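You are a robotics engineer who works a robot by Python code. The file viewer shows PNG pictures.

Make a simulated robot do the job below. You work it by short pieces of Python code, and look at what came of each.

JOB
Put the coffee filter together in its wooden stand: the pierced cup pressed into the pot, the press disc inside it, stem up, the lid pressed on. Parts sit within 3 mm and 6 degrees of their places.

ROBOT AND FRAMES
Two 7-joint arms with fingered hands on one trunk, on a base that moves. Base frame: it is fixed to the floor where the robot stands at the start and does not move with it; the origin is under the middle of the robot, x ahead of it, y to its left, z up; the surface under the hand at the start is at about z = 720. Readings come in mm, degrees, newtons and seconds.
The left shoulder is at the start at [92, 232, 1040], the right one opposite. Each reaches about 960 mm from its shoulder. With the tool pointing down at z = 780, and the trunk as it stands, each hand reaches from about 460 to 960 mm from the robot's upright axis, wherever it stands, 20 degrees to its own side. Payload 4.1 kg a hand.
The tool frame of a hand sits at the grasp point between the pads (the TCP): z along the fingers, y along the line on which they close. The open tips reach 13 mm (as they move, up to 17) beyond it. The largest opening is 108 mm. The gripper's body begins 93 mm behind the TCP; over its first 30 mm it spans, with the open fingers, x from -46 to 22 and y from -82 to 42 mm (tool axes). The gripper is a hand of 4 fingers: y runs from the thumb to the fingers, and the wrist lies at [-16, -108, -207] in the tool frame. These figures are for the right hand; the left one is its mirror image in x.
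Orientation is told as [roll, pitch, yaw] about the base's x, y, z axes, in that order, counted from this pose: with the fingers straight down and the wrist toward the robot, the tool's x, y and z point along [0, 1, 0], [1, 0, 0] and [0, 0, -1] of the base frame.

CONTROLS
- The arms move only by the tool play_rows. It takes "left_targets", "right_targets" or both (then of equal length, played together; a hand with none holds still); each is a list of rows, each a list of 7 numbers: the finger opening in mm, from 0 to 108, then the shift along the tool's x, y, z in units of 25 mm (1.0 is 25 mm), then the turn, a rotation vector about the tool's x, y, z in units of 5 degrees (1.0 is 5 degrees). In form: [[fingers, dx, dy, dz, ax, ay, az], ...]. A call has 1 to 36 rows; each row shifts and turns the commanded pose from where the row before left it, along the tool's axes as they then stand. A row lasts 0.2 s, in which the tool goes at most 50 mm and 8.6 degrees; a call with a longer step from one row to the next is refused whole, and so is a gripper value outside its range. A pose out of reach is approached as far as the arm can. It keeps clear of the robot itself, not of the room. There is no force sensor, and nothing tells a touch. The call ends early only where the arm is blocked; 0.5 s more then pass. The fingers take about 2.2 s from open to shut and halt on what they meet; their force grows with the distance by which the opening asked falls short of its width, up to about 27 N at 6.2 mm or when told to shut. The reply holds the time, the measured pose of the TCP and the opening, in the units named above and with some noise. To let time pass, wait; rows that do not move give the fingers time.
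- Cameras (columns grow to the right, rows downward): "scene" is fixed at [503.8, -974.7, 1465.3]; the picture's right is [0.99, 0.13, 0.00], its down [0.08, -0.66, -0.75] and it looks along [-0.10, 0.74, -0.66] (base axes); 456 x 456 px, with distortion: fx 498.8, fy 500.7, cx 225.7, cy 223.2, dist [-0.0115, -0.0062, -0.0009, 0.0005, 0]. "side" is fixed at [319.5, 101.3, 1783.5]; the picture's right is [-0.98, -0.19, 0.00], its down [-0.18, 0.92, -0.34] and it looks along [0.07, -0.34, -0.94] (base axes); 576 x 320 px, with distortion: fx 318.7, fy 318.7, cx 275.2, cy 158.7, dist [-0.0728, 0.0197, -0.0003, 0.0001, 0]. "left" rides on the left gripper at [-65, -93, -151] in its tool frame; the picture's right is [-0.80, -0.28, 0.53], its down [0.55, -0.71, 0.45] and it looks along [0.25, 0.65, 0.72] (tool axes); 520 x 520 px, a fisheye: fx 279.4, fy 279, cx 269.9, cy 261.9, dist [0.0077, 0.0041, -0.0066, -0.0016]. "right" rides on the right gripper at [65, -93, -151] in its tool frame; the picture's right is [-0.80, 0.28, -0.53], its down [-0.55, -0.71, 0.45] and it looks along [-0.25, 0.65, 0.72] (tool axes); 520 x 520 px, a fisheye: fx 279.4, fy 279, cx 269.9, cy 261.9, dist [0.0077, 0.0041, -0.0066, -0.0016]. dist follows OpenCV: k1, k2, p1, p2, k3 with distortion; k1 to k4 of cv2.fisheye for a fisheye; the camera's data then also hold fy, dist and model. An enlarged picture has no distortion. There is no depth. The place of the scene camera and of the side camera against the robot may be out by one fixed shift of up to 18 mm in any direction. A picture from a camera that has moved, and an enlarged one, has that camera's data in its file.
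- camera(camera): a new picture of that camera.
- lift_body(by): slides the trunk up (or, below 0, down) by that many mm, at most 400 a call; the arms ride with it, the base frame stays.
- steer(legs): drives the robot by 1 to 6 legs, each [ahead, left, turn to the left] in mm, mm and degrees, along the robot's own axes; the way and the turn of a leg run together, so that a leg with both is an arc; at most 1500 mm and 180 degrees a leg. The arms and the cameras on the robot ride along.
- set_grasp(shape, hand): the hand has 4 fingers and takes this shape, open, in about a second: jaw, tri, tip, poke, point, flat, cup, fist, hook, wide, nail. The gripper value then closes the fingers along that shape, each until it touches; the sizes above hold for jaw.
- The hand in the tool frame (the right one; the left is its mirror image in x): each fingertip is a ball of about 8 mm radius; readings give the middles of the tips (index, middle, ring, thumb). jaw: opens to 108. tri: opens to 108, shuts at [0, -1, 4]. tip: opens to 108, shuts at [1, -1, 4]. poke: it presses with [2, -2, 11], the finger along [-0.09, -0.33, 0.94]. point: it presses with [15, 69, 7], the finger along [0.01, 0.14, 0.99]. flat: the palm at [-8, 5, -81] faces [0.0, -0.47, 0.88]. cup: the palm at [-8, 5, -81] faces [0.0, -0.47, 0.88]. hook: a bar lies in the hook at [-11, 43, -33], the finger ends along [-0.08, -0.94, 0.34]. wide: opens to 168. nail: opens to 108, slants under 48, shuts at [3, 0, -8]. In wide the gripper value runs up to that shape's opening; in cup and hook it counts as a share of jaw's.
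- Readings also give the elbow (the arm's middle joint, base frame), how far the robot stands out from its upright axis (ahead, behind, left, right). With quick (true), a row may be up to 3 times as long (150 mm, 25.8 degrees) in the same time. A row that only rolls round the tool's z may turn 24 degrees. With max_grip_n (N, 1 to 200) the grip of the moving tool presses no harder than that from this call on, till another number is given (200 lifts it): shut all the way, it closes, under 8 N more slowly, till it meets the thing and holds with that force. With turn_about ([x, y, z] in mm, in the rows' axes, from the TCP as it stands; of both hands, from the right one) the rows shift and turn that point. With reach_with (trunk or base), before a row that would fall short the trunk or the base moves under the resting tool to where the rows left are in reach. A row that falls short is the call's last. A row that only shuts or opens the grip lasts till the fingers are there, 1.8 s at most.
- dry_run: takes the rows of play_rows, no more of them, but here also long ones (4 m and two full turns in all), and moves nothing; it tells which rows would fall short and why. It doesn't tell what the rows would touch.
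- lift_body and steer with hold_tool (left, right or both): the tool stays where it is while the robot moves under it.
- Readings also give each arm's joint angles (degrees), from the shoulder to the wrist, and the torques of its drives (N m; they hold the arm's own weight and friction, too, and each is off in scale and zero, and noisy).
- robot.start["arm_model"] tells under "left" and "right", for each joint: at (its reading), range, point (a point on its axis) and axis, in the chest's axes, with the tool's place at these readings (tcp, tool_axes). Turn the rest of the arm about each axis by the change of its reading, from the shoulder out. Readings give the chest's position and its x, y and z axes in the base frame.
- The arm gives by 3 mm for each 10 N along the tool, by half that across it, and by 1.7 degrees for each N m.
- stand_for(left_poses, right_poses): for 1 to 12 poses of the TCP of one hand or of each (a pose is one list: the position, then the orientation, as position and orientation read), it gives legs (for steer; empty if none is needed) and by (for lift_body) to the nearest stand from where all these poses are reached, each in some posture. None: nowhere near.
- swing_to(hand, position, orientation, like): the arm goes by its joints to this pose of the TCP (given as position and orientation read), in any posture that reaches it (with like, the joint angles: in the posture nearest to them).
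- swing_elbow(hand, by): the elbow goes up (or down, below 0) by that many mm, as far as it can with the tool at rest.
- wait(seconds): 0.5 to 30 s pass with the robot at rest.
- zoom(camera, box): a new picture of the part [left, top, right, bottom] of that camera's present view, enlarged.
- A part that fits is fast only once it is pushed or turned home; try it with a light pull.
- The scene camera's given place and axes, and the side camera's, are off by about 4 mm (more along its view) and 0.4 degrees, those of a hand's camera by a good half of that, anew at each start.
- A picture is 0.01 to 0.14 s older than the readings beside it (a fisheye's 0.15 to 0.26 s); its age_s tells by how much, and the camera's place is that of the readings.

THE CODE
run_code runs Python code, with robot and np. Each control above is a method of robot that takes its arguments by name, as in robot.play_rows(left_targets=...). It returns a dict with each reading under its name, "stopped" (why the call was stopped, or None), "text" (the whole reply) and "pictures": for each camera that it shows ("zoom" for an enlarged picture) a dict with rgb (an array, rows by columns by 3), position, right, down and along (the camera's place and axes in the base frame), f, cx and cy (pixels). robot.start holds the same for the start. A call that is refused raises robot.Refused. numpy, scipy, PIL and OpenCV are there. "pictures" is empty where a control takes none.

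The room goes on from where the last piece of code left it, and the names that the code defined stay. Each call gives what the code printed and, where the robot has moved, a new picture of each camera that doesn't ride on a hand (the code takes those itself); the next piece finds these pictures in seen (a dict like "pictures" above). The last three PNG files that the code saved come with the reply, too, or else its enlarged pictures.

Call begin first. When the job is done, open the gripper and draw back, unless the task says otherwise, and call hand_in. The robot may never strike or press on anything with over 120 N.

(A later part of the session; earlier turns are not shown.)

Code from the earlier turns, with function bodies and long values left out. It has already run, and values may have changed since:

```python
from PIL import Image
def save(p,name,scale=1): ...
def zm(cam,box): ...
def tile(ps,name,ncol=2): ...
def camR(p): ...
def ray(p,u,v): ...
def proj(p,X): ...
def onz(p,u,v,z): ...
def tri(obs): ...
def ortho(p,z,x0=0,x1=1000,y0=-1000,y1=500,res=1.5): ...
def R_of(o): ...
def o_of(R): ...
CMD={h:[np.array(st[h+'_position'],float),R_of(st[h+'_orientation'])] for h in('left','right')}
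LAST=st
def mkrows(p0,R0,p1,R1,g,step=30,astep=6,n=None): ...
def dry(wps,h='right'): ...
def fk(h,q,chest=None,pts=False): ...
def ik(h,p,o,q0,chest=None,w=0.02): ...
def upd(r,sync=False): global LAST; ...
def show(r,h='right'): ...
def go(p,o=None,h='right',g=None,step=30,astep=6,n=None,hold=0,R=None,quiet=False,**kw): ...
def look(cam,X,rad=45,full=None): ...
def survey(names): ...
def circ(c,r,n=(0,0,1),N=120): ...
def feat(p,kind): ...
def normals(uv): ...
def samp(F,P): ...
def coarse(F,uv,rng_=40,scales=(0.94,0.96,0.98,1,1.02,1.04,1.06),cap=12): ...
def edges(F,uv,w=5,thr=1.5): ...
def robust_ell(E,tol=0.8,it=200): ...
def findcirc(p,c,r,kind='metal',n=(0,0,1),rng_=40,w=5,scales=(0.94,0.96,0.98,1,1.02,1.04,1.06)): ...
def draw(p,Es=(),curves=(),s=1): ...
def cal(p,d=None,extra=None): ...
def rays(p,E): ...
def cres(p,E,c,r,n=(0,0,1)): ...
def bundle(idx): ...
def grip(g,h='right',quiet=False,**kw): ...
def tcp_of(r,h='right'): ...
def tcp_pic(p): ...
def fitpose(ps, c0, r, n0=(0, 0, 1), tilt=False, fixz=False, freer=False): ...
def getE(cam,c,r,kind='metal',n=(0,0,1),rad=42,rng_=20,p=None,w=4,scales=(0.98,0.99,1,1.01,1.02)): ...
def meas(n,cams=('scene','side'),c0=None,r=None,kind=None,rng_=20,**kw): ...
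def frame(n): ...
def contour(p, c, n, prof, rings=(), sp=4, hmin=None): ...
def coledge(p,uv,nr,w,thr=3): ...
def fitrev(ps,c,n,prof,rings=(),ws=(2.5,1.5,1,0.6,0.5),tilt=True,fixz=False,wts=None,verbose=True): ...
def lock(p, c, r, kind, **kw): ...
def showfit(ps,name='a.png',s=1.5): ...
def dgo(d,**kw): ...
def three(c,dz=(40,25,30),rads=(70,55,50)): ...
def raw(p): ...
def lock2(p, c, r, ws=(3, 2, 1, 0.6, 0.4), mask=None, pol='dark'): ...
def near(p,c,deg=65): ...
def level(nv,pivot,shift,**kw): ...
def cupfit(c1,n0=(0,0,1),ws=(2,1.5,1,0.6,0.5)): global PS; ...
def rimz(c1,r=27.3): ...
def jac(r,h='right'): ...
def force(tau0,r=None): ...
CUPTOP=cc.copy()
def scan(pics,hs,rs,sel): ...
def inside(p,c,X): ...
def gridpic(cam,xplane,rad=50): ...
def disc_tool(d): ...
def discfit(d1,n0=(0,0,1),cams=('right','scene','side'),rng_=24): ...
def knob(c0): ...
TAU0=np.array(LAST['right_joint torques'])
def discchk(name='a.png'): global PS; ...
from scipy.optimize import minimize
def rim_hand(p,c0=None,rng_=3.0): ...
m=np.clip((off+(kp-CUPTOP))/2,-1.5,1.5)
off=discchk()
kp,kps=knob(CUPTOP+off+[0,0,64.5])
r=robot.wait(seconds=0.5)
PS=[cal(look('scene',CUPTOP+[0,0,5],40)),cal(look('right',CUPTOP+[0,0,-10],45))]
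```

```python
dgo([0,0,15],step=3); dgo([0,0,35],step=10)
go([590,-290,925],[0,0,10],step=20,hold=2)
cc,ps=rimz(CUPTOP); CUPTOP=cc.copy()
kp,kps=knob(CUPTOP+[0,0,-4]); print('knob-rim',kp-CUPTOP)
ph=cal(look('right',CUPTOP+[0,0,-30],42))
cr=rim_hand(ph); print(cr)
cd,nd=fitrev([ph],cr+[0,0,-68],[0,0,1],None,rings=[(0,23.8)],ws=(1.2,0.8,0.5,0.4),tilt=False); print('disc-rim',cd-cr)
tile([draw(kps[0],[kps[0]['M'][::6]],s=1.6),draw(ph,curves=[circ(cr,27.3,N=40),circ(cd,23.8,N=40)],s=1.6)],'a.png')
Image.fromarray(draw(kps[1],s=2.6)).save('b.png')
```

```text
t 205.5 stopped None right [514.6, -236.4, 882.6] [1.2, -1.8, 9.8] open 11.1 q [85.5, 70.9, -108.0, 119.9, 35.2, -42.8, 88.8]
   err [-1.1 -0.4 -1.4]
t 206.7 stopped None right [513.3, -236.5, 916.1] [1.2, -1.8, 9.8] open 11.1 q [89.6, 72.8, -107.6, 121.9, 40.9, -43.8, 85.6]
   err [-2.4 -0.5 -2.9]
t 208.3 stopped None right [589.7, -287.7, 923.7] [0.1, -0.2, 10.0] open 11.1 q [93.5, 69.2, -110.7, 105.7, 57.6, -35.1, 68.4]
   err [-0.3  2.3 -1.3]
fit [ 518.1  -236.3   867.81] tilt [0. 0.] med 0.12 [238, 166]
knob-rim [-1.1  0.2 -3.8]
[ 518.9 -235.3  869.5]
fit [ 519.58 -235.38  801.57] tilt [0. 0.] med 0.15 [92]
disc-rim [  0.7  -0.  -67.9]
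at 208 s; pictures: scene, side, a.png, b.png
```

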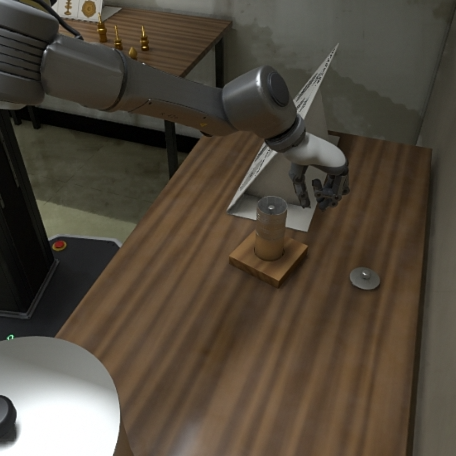

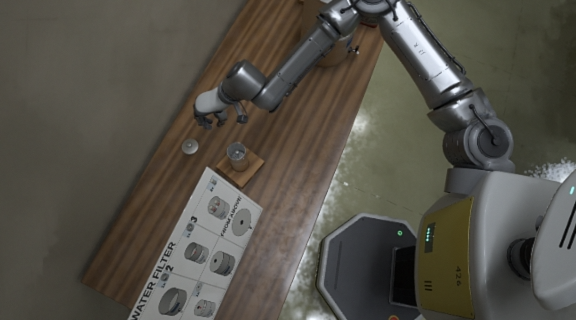

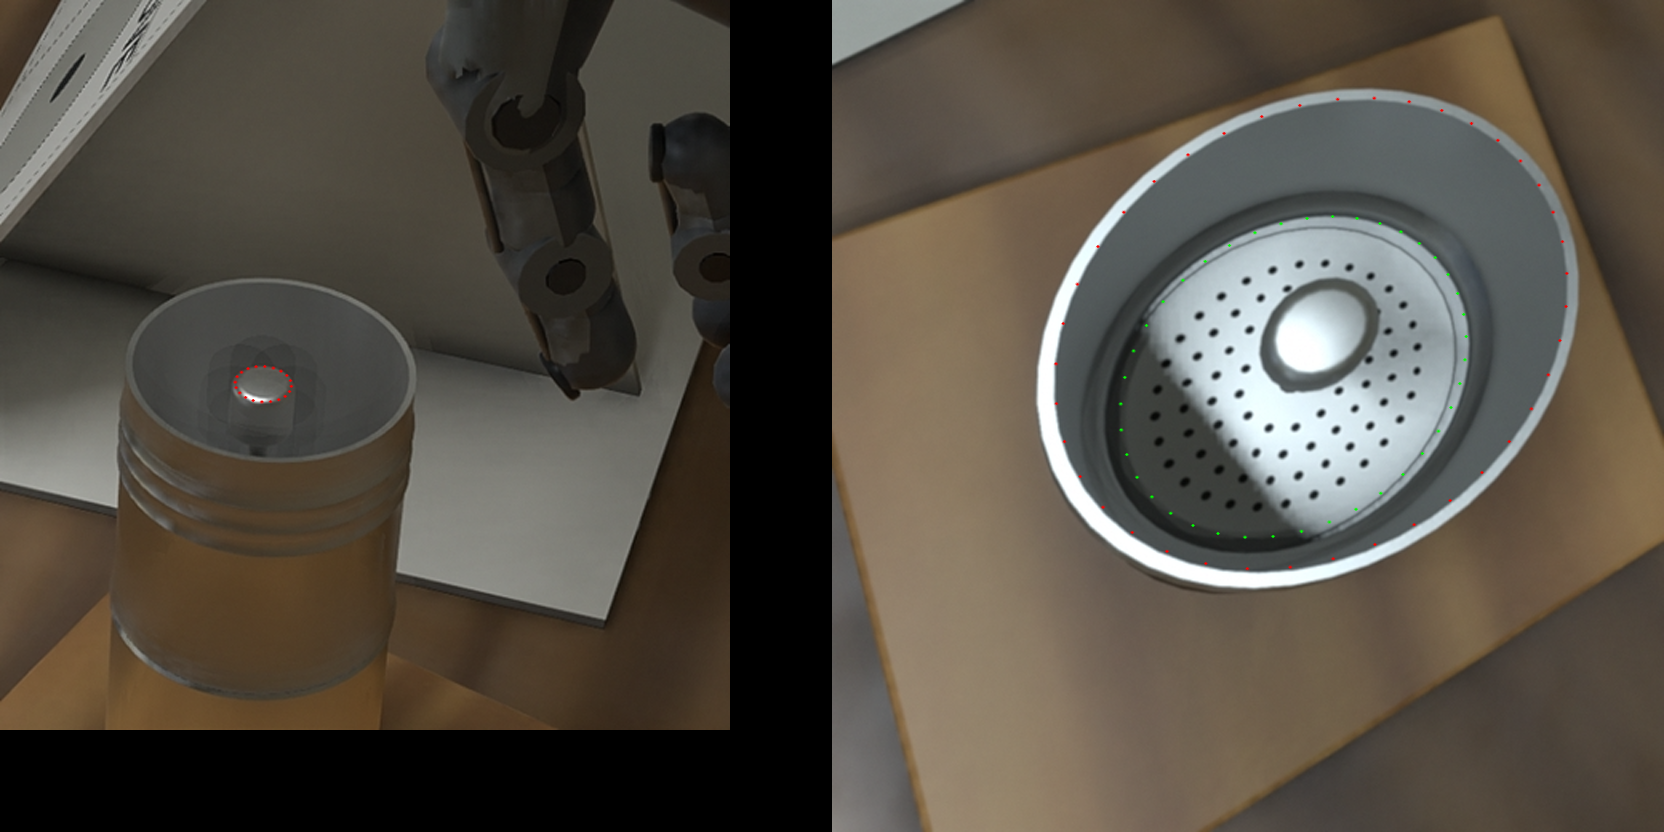

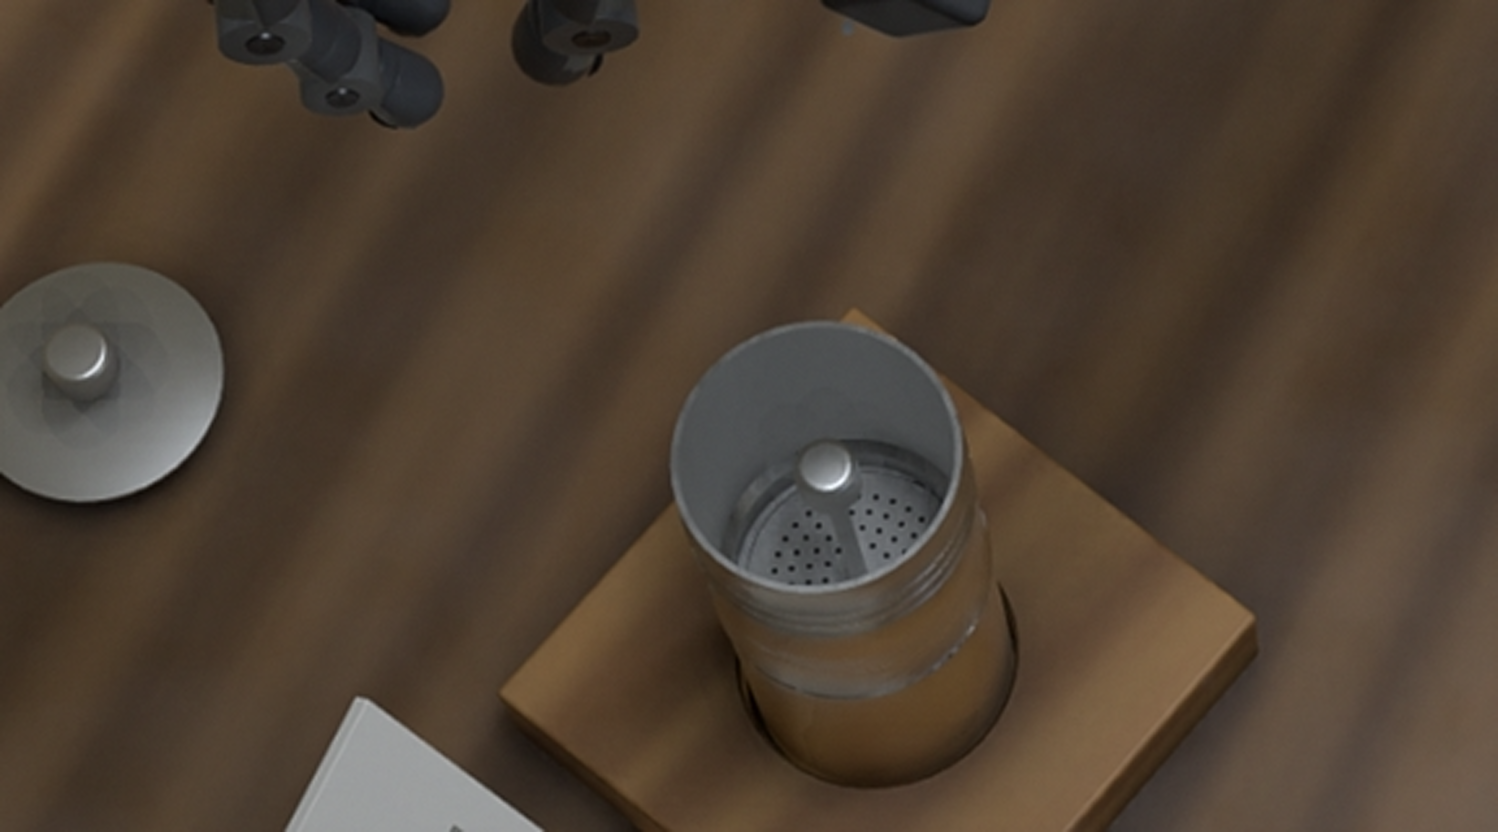

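```python
grip(36)
c,nn,ps=meas('lid'); l=c.copy()
go([l[0]-1.5,l[1],880],[0,0,10],step=20); go([l[0]-1.5,l[1],785],step=15,hold=2)
pS=cal(look('scene',l+[0,0,8],36)); ph=cal(look('right',l+[0,0,8],40)); q=getE(None,l,29.5,p=ph,rng_=16)
c,n,rr,e=fitpose([q],l,29.5,fixz=True); tp,tR=tcp_pic(raw(ph)); print(c,e,len(q['E']),'in tool',tR.T@(c-tp))
tile([draw(pS,curves=[circ(l,29.5,N=40),circ(l+[0,0,17],7.5,N=20),circ(l+[0,0,6],7.5,N=20),circ(l+[0,0,-7],27,N=40)],s=1.7),draw(ph,curves=[circ(c,29.5,N=40),circ(c+[0,0,17],7.5,N=20),circ(c+[0,0,6],7.5,N=20)],s=1.6)],'a.png')
```

```text
grip 36 -> 33.9 [[10.2, 26.0, 3.9], [-9.6, 25.6, 3.7], [-26.8, -7.7, -60.0], [-2.2, -25.9, 3.1]] [589.8, -287.8, 923.4] None
lid ('scene', 'side') [ 712.84 -274.32  729.87]  29.52 0.1 [120, 120]
t 211.3 stopped None right [711.7, -275.9, 877.0] [0.2, 0.0, 10.0] open 33.9 q [90.5, 49.1, -112.0, 72.8, 82.3, -27.5, 45.9]
   err [ 0.4 -1.6 -3. ]
t 213.4 stopped None right [713.0, -275.3, 783.4] [0.1, 0.0, 10.0] open 33.9 q [81.7, 43.6, -112.8, 65.7, 74.4, -21.2, 51.3]
   err [ 1.7 -1.  -1.6]
[ 715.5 -274.6  729.9] 0.22003191890543414 103 in tool [ 1.2  3.  53.7]
at 213 s; pictures: scene, side, a.png
```

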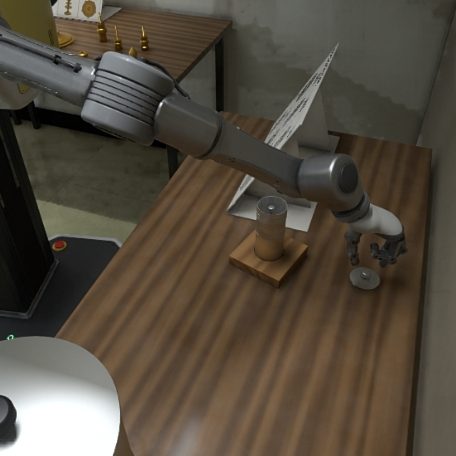

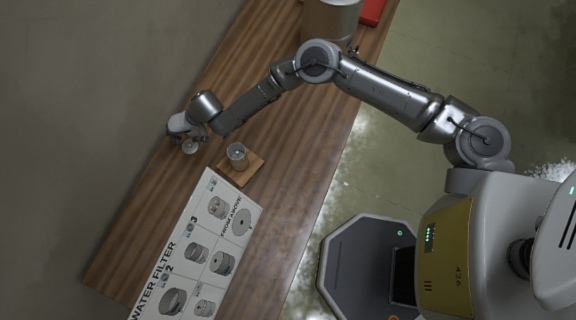

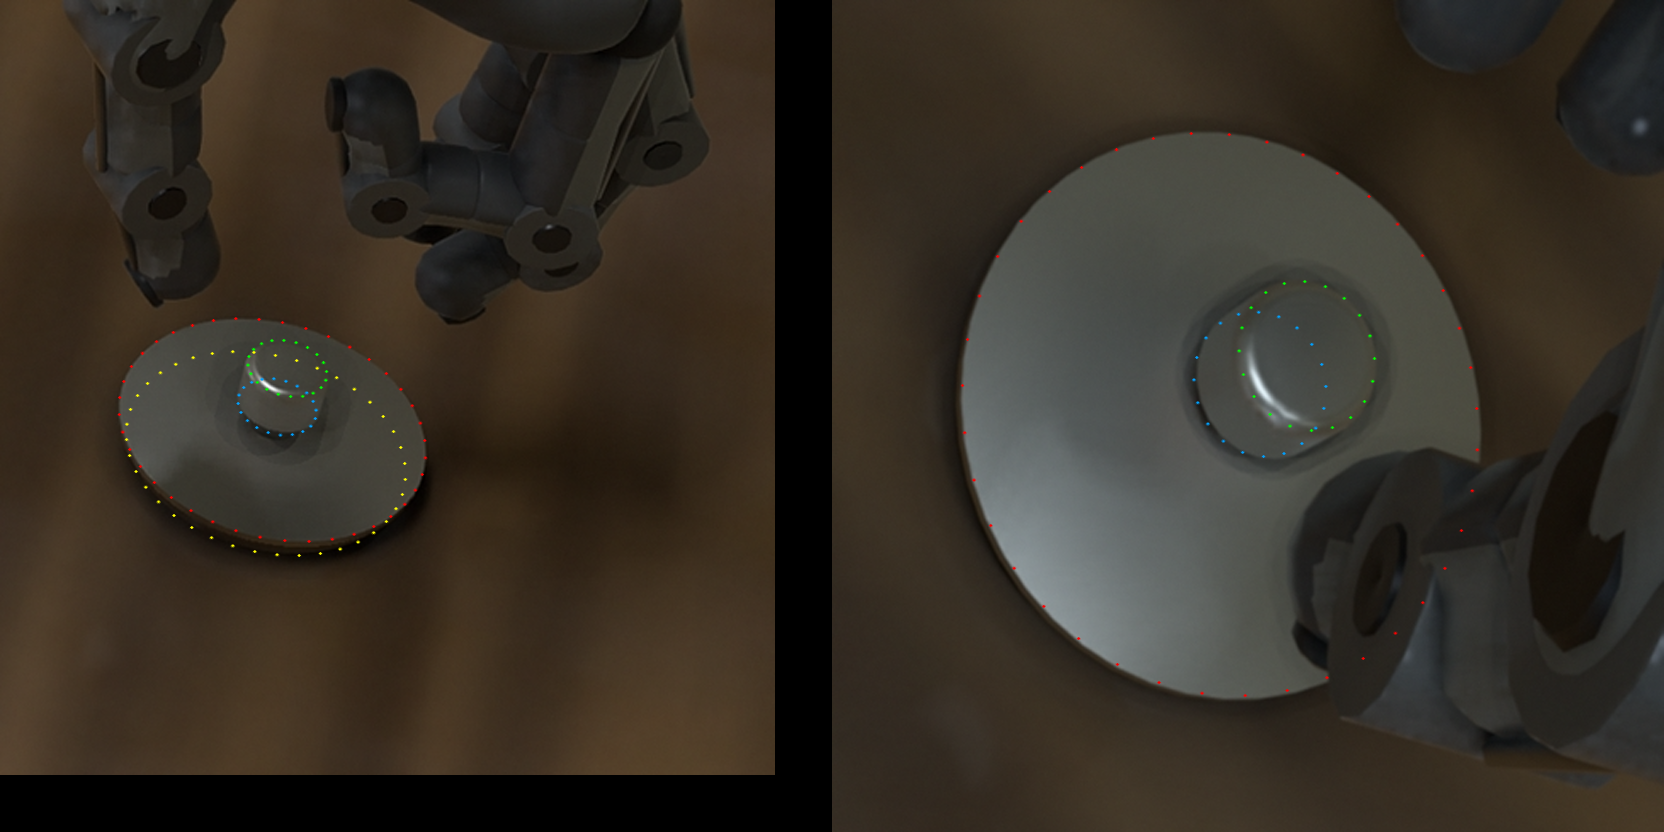

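```python
def lid_tool(l,n0=(0,0,1),rng_=16,tilt=False):
    ph=cal(look('right',l+[0,0,6],40)); q=getE(None,l,29.5,p=ph,rng_=rng_,n=n0)
    c,n,rr,e=fitpose([q],l,29.5,n0,tilt=tilt); q=getE(None,c,29.5,p=ph,rng_=0,n=n,w=3)
    c,n,rr,e=fitpose([q],c,29.5,n,tilt=tilt); tp,tR=tcp_pic(raw(ph))
    with np.printoptions(precision=2): print('lid',c,'tilt',n[:2]*57.3,round(e,2),len(q['E']),'in tool',tR.T@(c-tp),tR.T@n*57.3)
    return q,c,n,tR.T@(c-tp)
q,c,n,it=lid_tool(l)
tR=CMD['right'][1]
dgo(tR@[it[0]-0.5,it[1]-1.3,0]+[0,0,-27],step=7,hold=2)
q,c,n,it=lid_tool(l)
dgo(tR@[it[0]-0.5,it[1]-1.3,it[2]-16.5],step=3,hold=2)
grip(24)
q,c,n,it=lid_tool(l)
tile([draw(q,[q['E']],s=1.5),draw(cal(look('scene',l+[0,0,12],36)),s=1.7)],'a.png')
Image.fromarray(draw(cal(look('side',l+[0,0,12],36)),s=2.4)).save('b.png')
```

```text
lid [ 714.72 -274.4   731.35] tilt [0. 0.] 0.03 101 in tool [ 1.51  2.31 52.23] [  0.3    0.01 -57.3 ]
t 215.5 stopped None right [713.4, -272.3, 755.8] [0.1, 0.0, 9.9] open 33.9 q [78.9, 41.1, -112.2, 61.6, 74.5, -20.0, 50.2]
   err [ 1.2  0.9 -2.2]
lid [ 713.09 -274.44  730.76] tilt [0. 0.] 0.03 86 in tool [ 0.47 -0.48 25.5 ] [  0.27  -0.09 -57.3 ]
t 216.8 stopped None right [711.4, -271.9, 747.8] [0.1, 0.0, 10.0] open 33.9 q [78.0, 40.9, -111.9, 61.6, 72.6, -19.6, 51.7]
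   err [ 1.   1.6 -1.2]
grip 24 -> 23.2 [[10.2, 19.5, 4.1], [-9.9, 20.1, 4.1], [-25.9, -8.2, -59.9], [-0.6, -20.3, 3.2]] [711.3, -272.0, 747.7] None
lid [ 714.13 -272.86  731.35] tilt [0. 0.] 0.04 63 in tool [-1.    2.94 17.44] [  0.24  -0.02 -57.3 ]
at 218 s; pictures: scene, side, a.png, b.png
```

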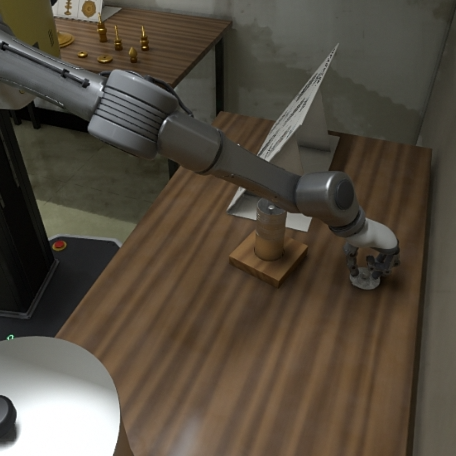

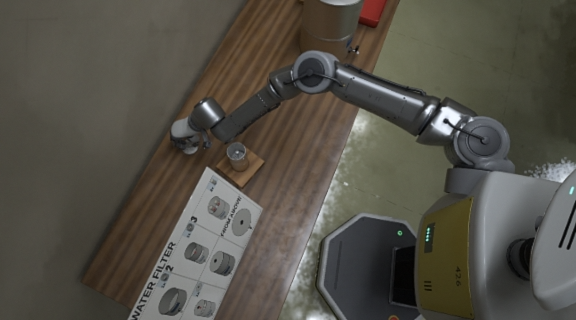

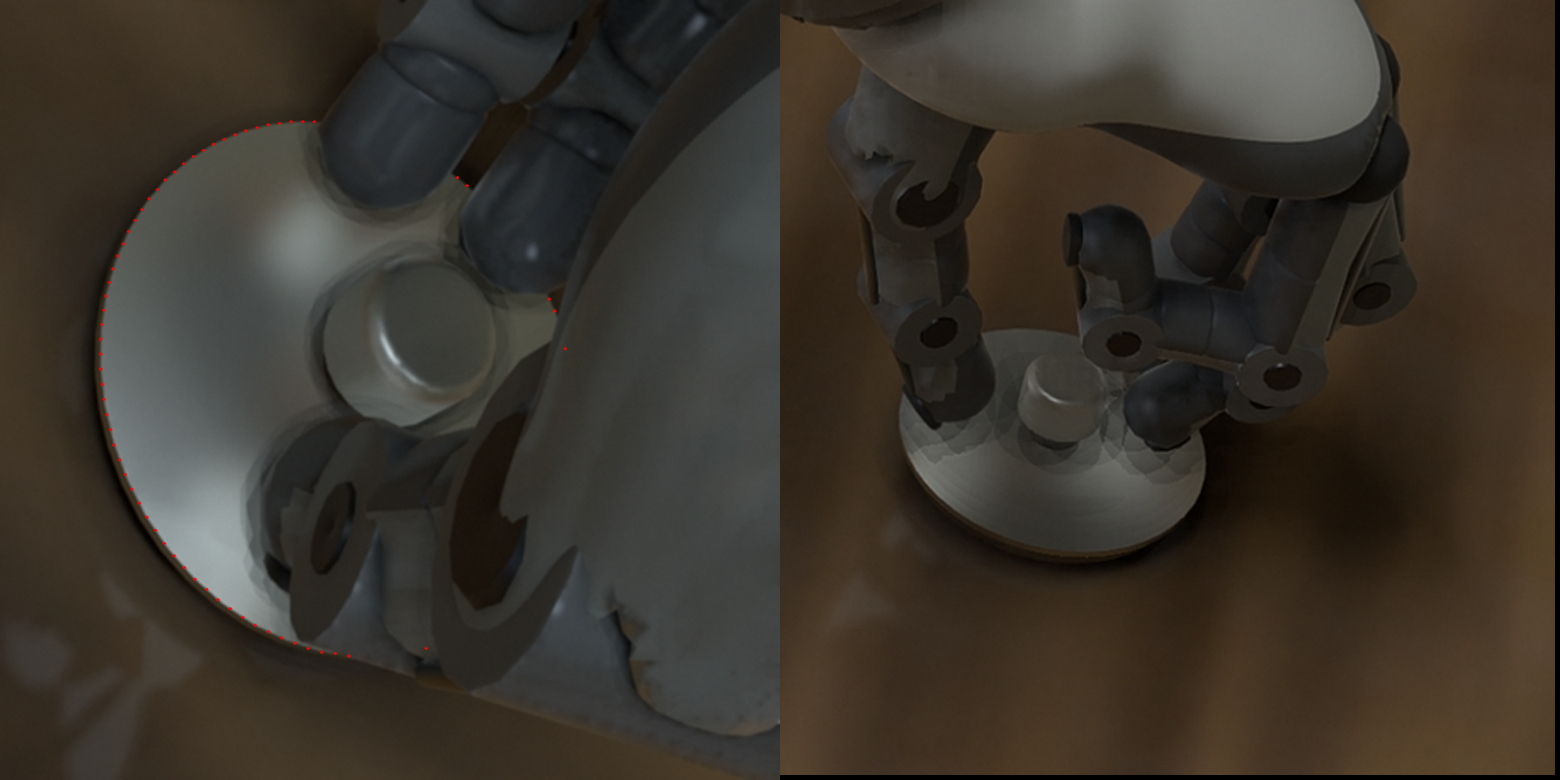

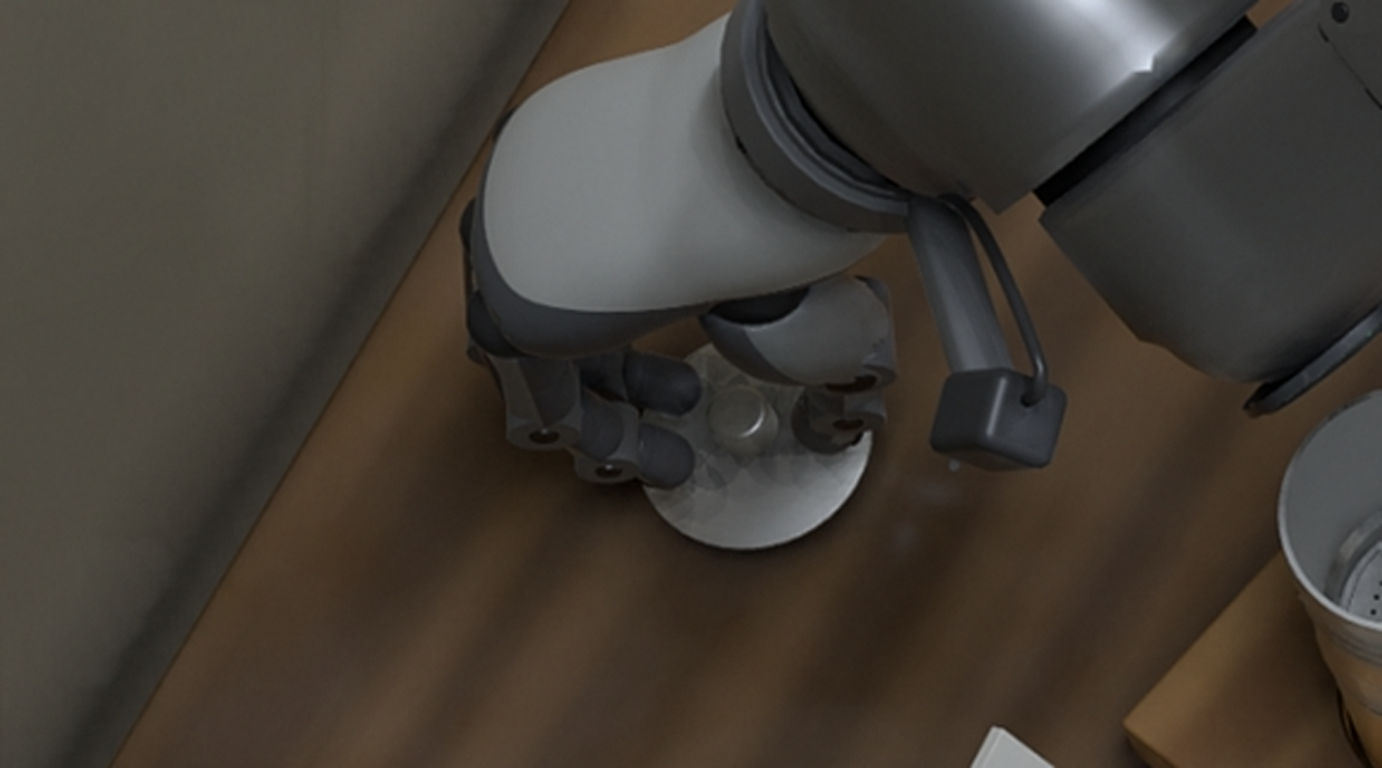

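```python
dgo(tR@[-0.8,0.8,1.0],n=1,hold=2)
grip(0,max_grip_n=7)
r=robot.wait(seconds=0.7); upd(r); print(r['right_opening'],r['right_fingertips'])
q,c,n,it=lid_tool(l,tilt=True)
dgo([0,0,20],step=5,hold=2); print(LAST['right_opening'],LAST['right_fingertips'])
q,c,n,it=lid_tool(l+[0,0,20],tilt=True)
tile([draw(q,[q['E']],s=1.5),draw(cal(look('scene',l+[0,0,28],36)),s=1.7)],'a.png')
```

```text
t 218.5 stopped None right [711.4, -273.9, 747.3] [0.1, 0.0, 10.0] open 22.5 q [78.0, 40.6, -112.0, 61.0, 73.6, -19.6, 50.7]
   err [ 0.1  0.2 -0.7]
grip 0 -> 8.2 [[9.0, 8.9, 3.8], [-9.6, 12.0, 3.6], [-27.0, -7.2, -60.9], [-0.5, -12.1, 3.1]] [711.4, -274.2, 747.1] None
8.3 [[9.0, 8.9, 3.8], [-9.0, 13.9, 3.6], [-27.0, -7.3, -66.2], [-0.7, -12.8, 2.9]]
lid [ 714.17 -273.47  731.02] tilt [ 0.8  -0.05] 0.02 73 in tool [ 0.05  1.39 16.38] [  0.15   0.85 -57.3 ]
t 222.0 stopped None right [710.8, -274.4, 765.9] [0.1, 0.0, 10.0] open 9.6 q [81.0, 42.5, -113.8, 64.2, 74.5, -20.0, 51.8]
   err [-0.5 -0.3 -2.1]
9.6 [[9.0, 8.9, 3.8], [-8.3, 11.9, 3.4], [-26.3, -6.6, -69.2], [-0.7, -12.8, 2.9]]
lid [ 712.18 -273.53  750.16] tilt [ 2.39 -0.08] 0.03 74 in tool [ 0.06  1.05 16.5 ] [ -0.18   2.35 -57.25]
at 222 s; pictures: scene, side, a.png
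```

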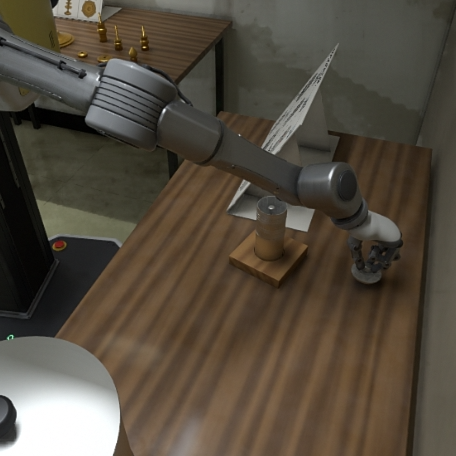

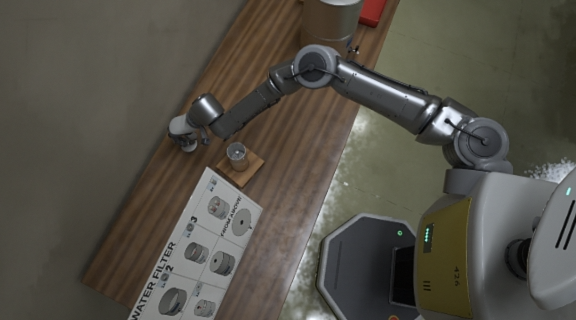

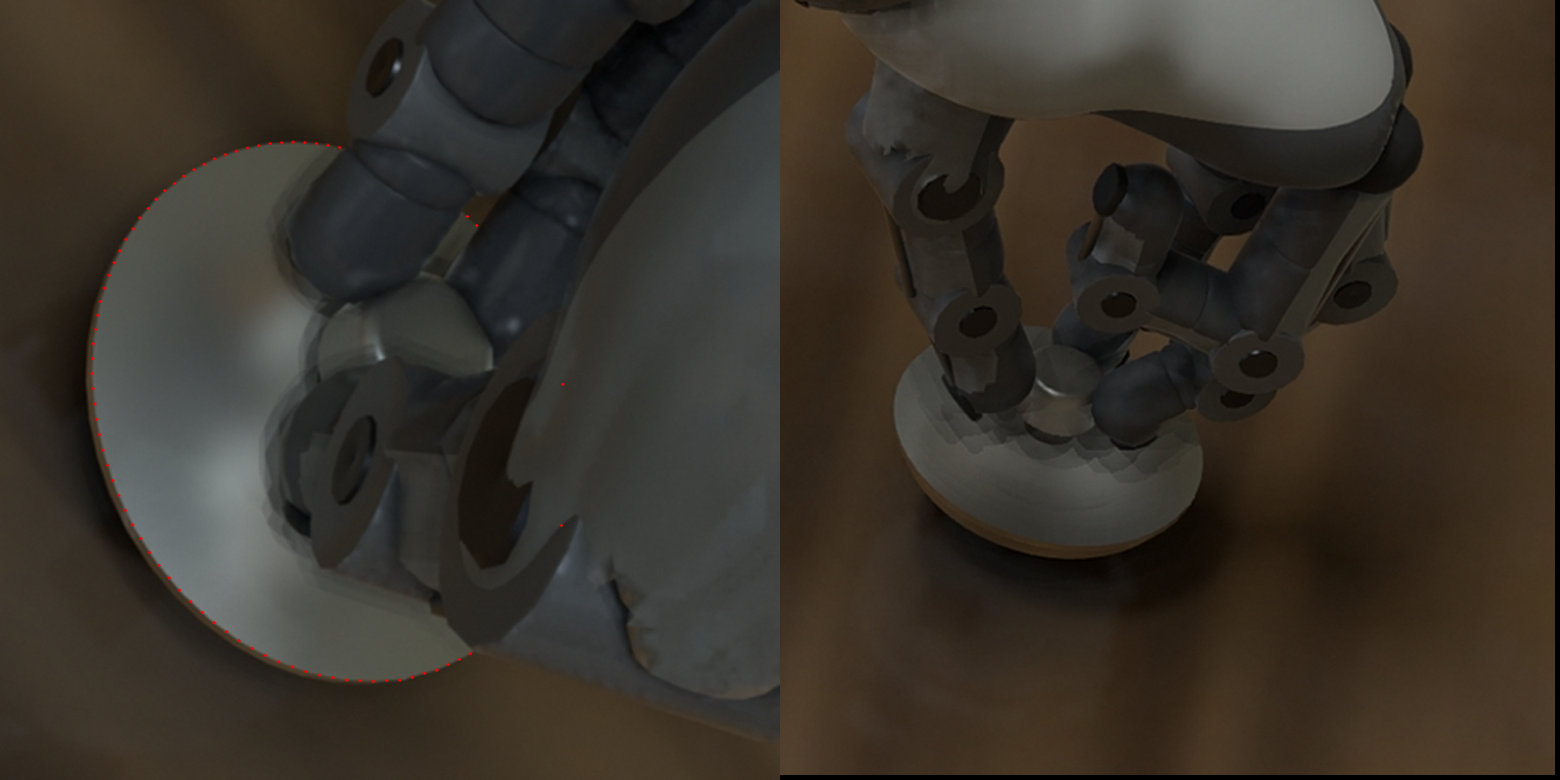

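```python
go([711,-274,915],step=20); go([517,-236.5,915],step=20,hold=2); print(LAST['right_opening'],LAST['right_fingertips'])
def lidfit(n0=None):
    global PS
    tp,tR=tcp_of(LAST); c0=tp+tR@it; n0=tR@[0,0.04,-1] if n0 is None else n0
    q,c,n,it_=lid_tool(c0,n0,tilt=True)
    PS=[cal(look('scene',c0-[0,0,8],40)),q,cal(look('side',c0-[0,0,8],36))]
    cr=rim_hand(q); print('  hand: lid-rim',c-cr)
    ps=[getE(None,c,29.5,p=p,n=n,rng_=8,scales=(1,)) for p in (PS[0],PS[2])]
    c2,n2=fitrev([PS[0],PS[2]],fitpose(ps,c,29.5,n)[0],n,None,rings=[(0,29.5)],ws=(1,0.6,0.4),tilt=False); print('  fixed: lid-rim',c2-CUPTOP)
    tile([draw(PS[0],curves=[circ(CUPTOP,27.3,N=40),circ(c2,29.5,n,N=40)],s=1.7),draw(q,curves=[circ(cr,27.3,N=40),circ(c,29.5,n,N=40)],s=1.5)],'a.png')
    Image.fromarray(draw(PS[2],curves=[circ(CUPTOP,27.3,N=40),circ(c2,29.5,n,N=40)],s=2.4)).save('b.png')
    return c2,n,c-cr
c2,n,oh=lidfit()
```

```text
t 224.1 stopped None right [710.8, -271.8, 915.0] [0.1, 0.0, 10.0] open 7.7 q [93.6, 51.0, -110.6, 74.8, 84.9, -30.8, 43.9]
   err [-0.2  2.2  0. ]
t 227.8 stopped None right [518.1, -235.9, 914.9] [0.1, 0.0, 10.0] open 6.6 q [92.8, 71.1, -110.8, 120.6, 44.0, -43.5, 84.5]
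   err [ 1.1  0.6 -0.1]
6.6 [[9.0, 8.9, 3.8], [-9.6, 12.1, 4.4], [-26.5, -4.9, -70.7], [0.2, -12.0, 2.6]]
lid [ 520.13 -236.04  896.52] tilt [0.5  0.08] 0.04 69 in tool [-0.2   1.65 16.96] [  0.23   0.53 -57.3 ]
  hand: lid-rim [ 1.4  0.4 27.2]
fit [ 520.29 -236.29  896.4 ] tilt [0.5  0.08] med 0.17 [95, 94]
  fixed: lid-rim [ 2.2  0.  28.6]
at 228 s; pictures: scene, side, a.png, b.png
```

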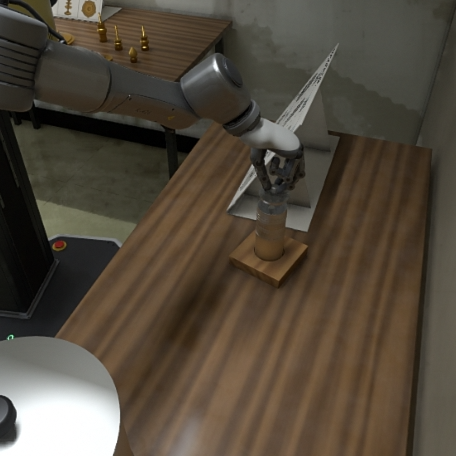

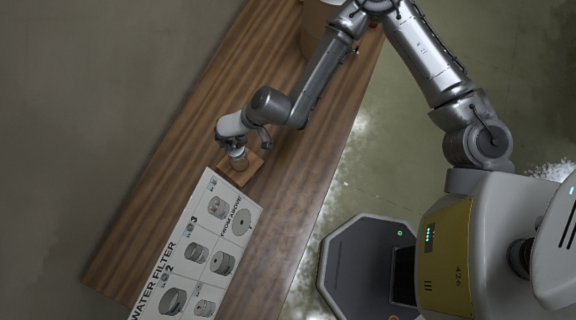

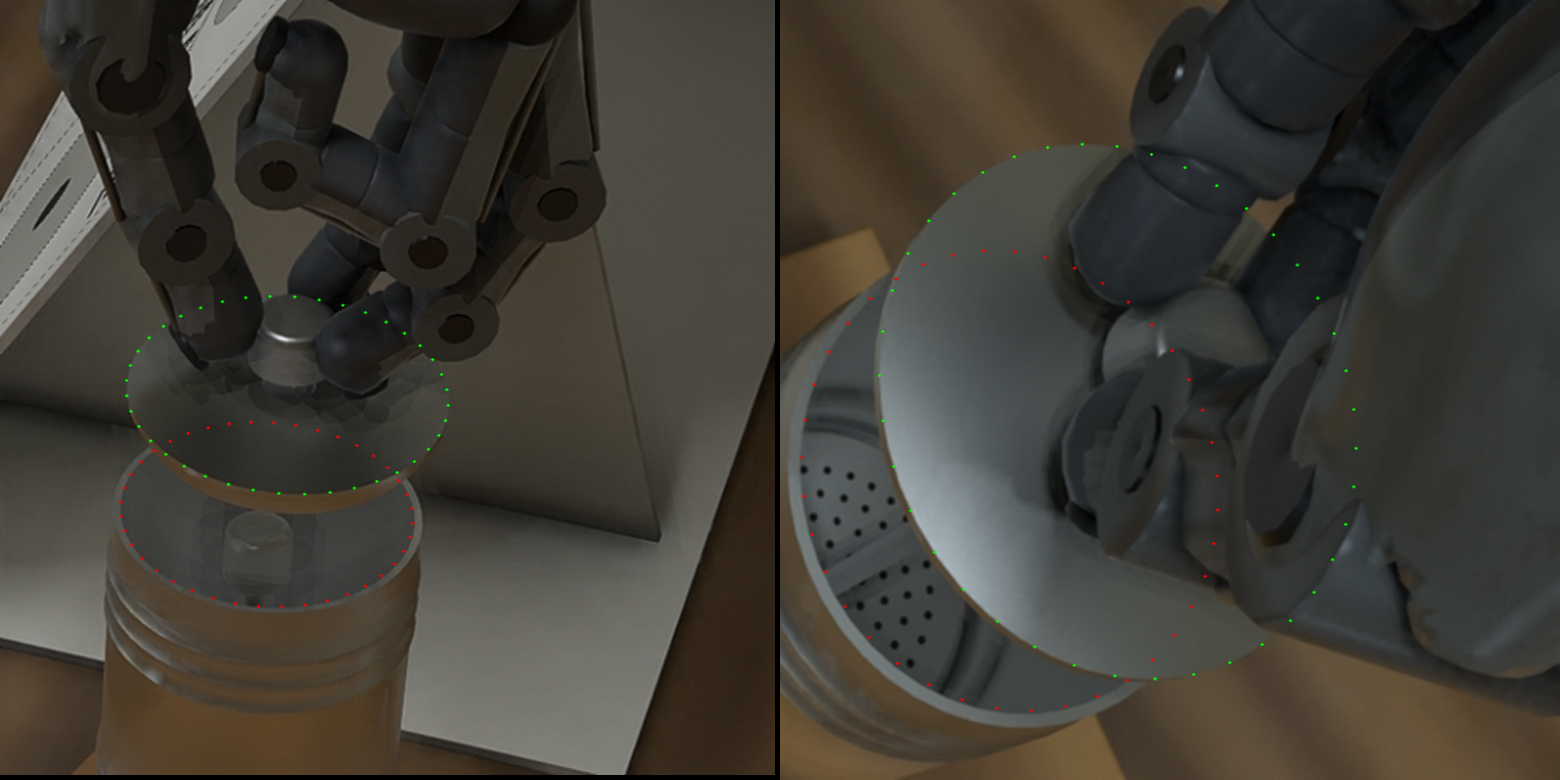

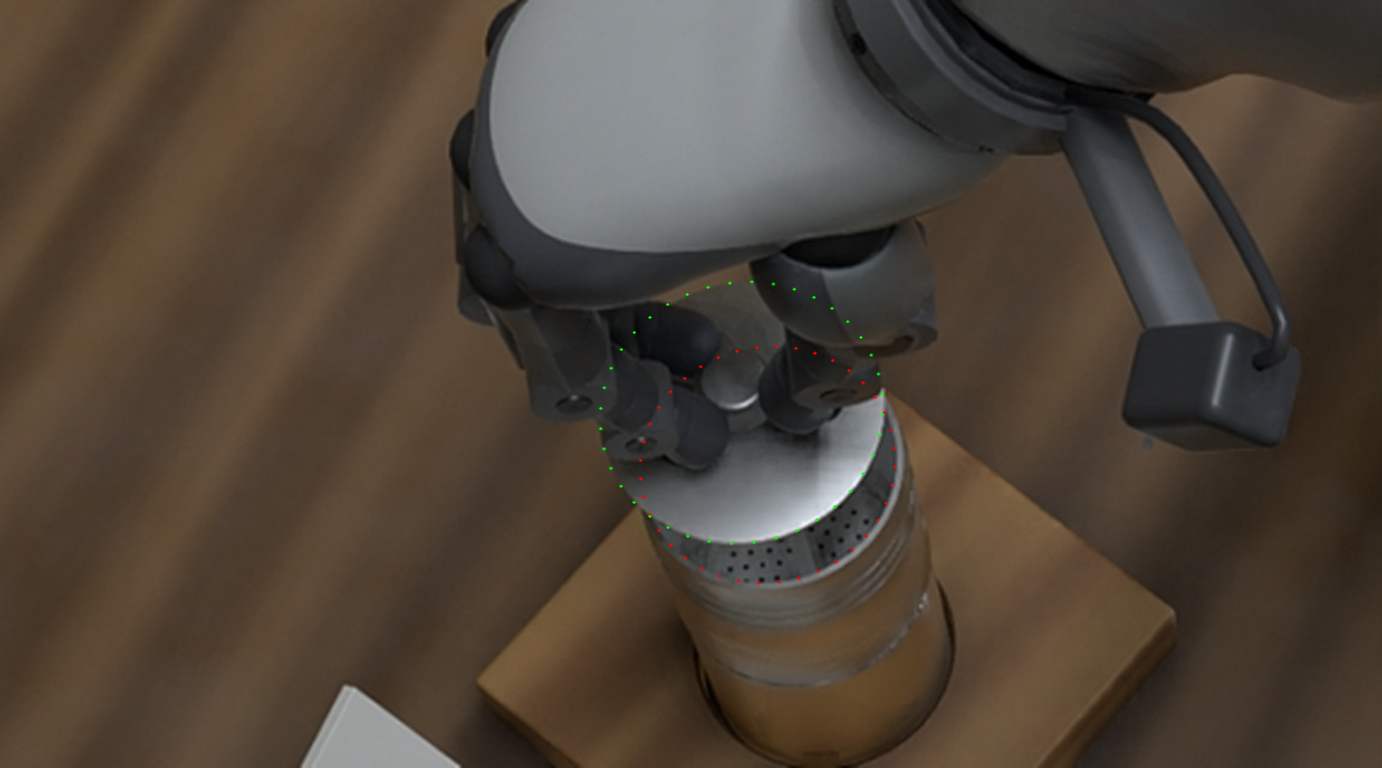

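```python
it=np.array([-0.2,1.65,17])
level(n,c2,[-2.0,-0.1,-17],n=5,hold=2)
c2,n,oh=lidfit(n0=[0,0,1])
```

```text
t 229.7 stopped None right [516.7, -236.0, 896.0] [0.1, -0.4, 9.9] open 7.5 q [89.8, 70.5, -110.1, 120.2, 40.1, -43.5, 86.5]
   err [ 1.9  0.6 -2. ]
lid [ 517.66 -236.45  880.63] tilt [4.04 0.02] 0.04 64 in tool [-0.01  0.82 16.75] [ -0.45   4.44 -57.13]
  hand: lid-rim [ 1.  -0.3  9.8]
fit [ 518.17 -235.73  879.09] tilt [4.04 0.02] med 0.13 [93, 90]
  fixed: lid-rim [ 0.1  0.6 11.3]
at 230 s; pictures: scene, side, a.png, b.png
```

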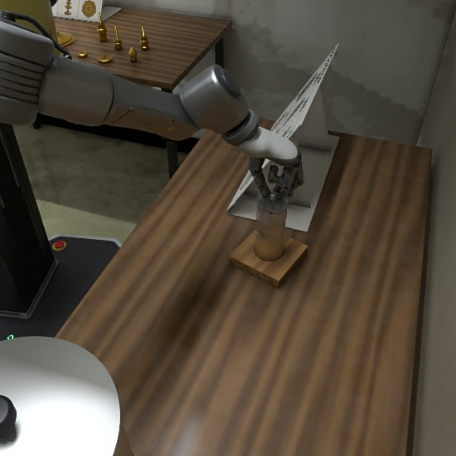

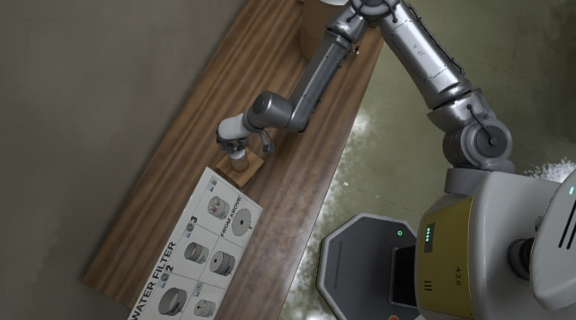

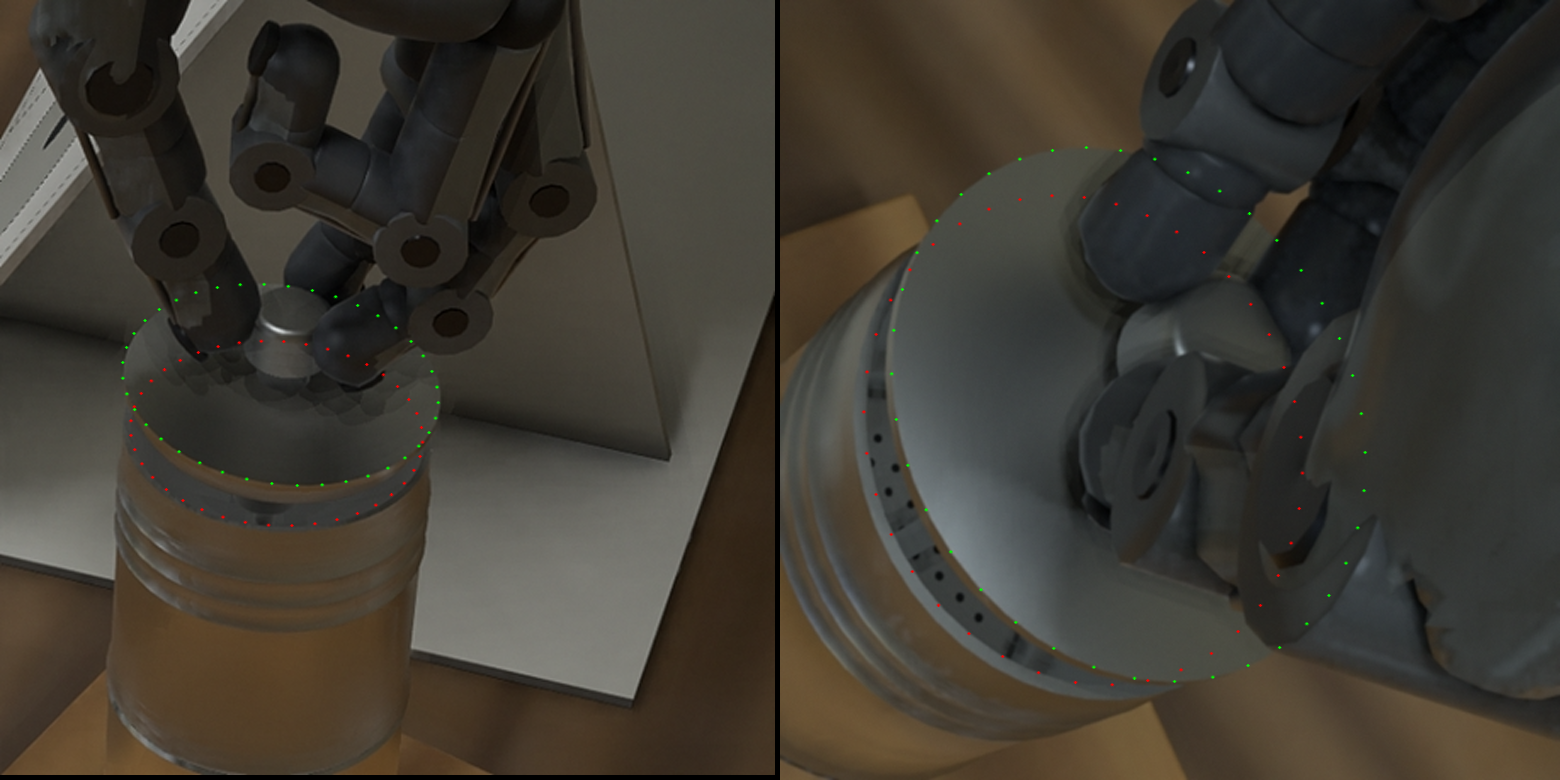

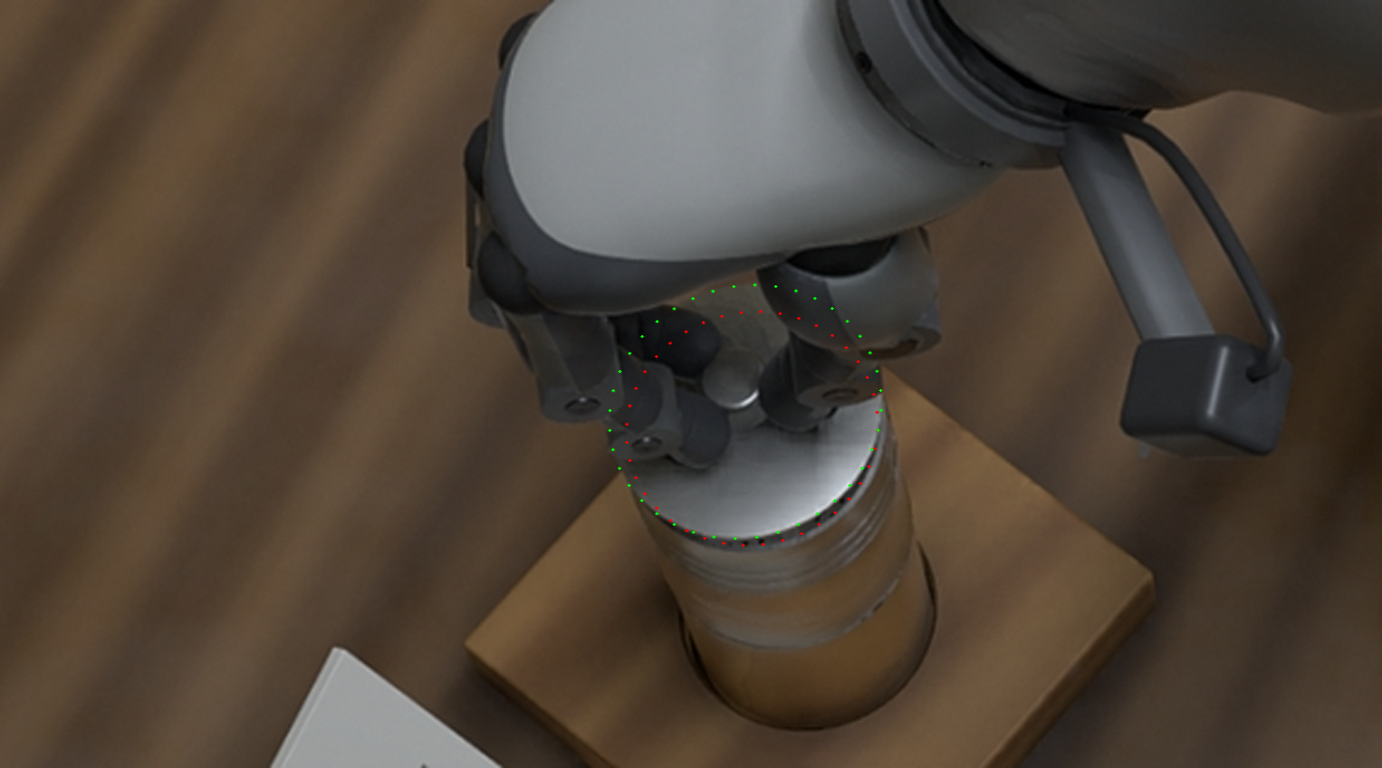

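```python
for k in range(5):
    r=robot.wait(seconds=0.6); upd(r); print(r['right_opening'],r['right_fingertips'])
    q,c,n,it_=lid_tool(c2,n,tilt=True,rng_=10)
```

```text
7.3 [[9.9, 9.6, 3.6], [-9.6, 12.1, 4.4], [-26.5, -4.9, -70.7], [0.2, -12.0, 2.6]]
lid [ 517.61 -236.63  880.94] tilt [3.21 0.74] 0.04 63 in tool [-0.17  0.73 16.54] [  0.41   3.74 -57.18]
8.7 [[9.9, 9.6, 3.6], [-8.8, 11.9, 3.7], [-26.5, -4.9, -70.7], [0.2, -12.0, 2.6]]
lid [ 517.82 -236.37  880.84] tilt [2.83 0.17] 0.04 65 in tool [ 0.05  0.98 16.65] [ -0.09   3.27 -57.21]
7.5 [[9.9, 9.6, 3.6], [-8.8, 11.9, 3.7], [-26.5, -4.9, -70.7], [0.2, -12.0, 2.6]]
lid [ 518.25 -236.52  880.56] tilt [0.93 0.37] 0.04 70 in tool [-0.16  1.38 16.93] [  0.42   1.43 -57.28]
6.8 [[9.9, 9.6, 3.6], [-8.8, 11.9, 3.7], [-26.5, -4.9, -70.7], [0.2, -12.0, 2.6]]
lid [ 517.77 -236.6   880.96] tilt [2.31 0.94] 0.04 67 in tool [-0.17  0.91 16.53] [  0.75   2.89 -57.22]
8.2 [[9.9, 9.6, 3.6], [-8.8, 11.9, 3.7], [-26.5, -4.9, -70.7], [0.2, -12.0, 2.6]]
lid [ 518.32 -236.53  880.65] tilt [0.94 0.78] 0.04 70 in tool [-0.2   1.44 16.83] [  0.84   1.52 -57.28]
at 233 s; pictures: scene, side, 665_zoom.png, 668_zoom.png, 671_zoom.png
```

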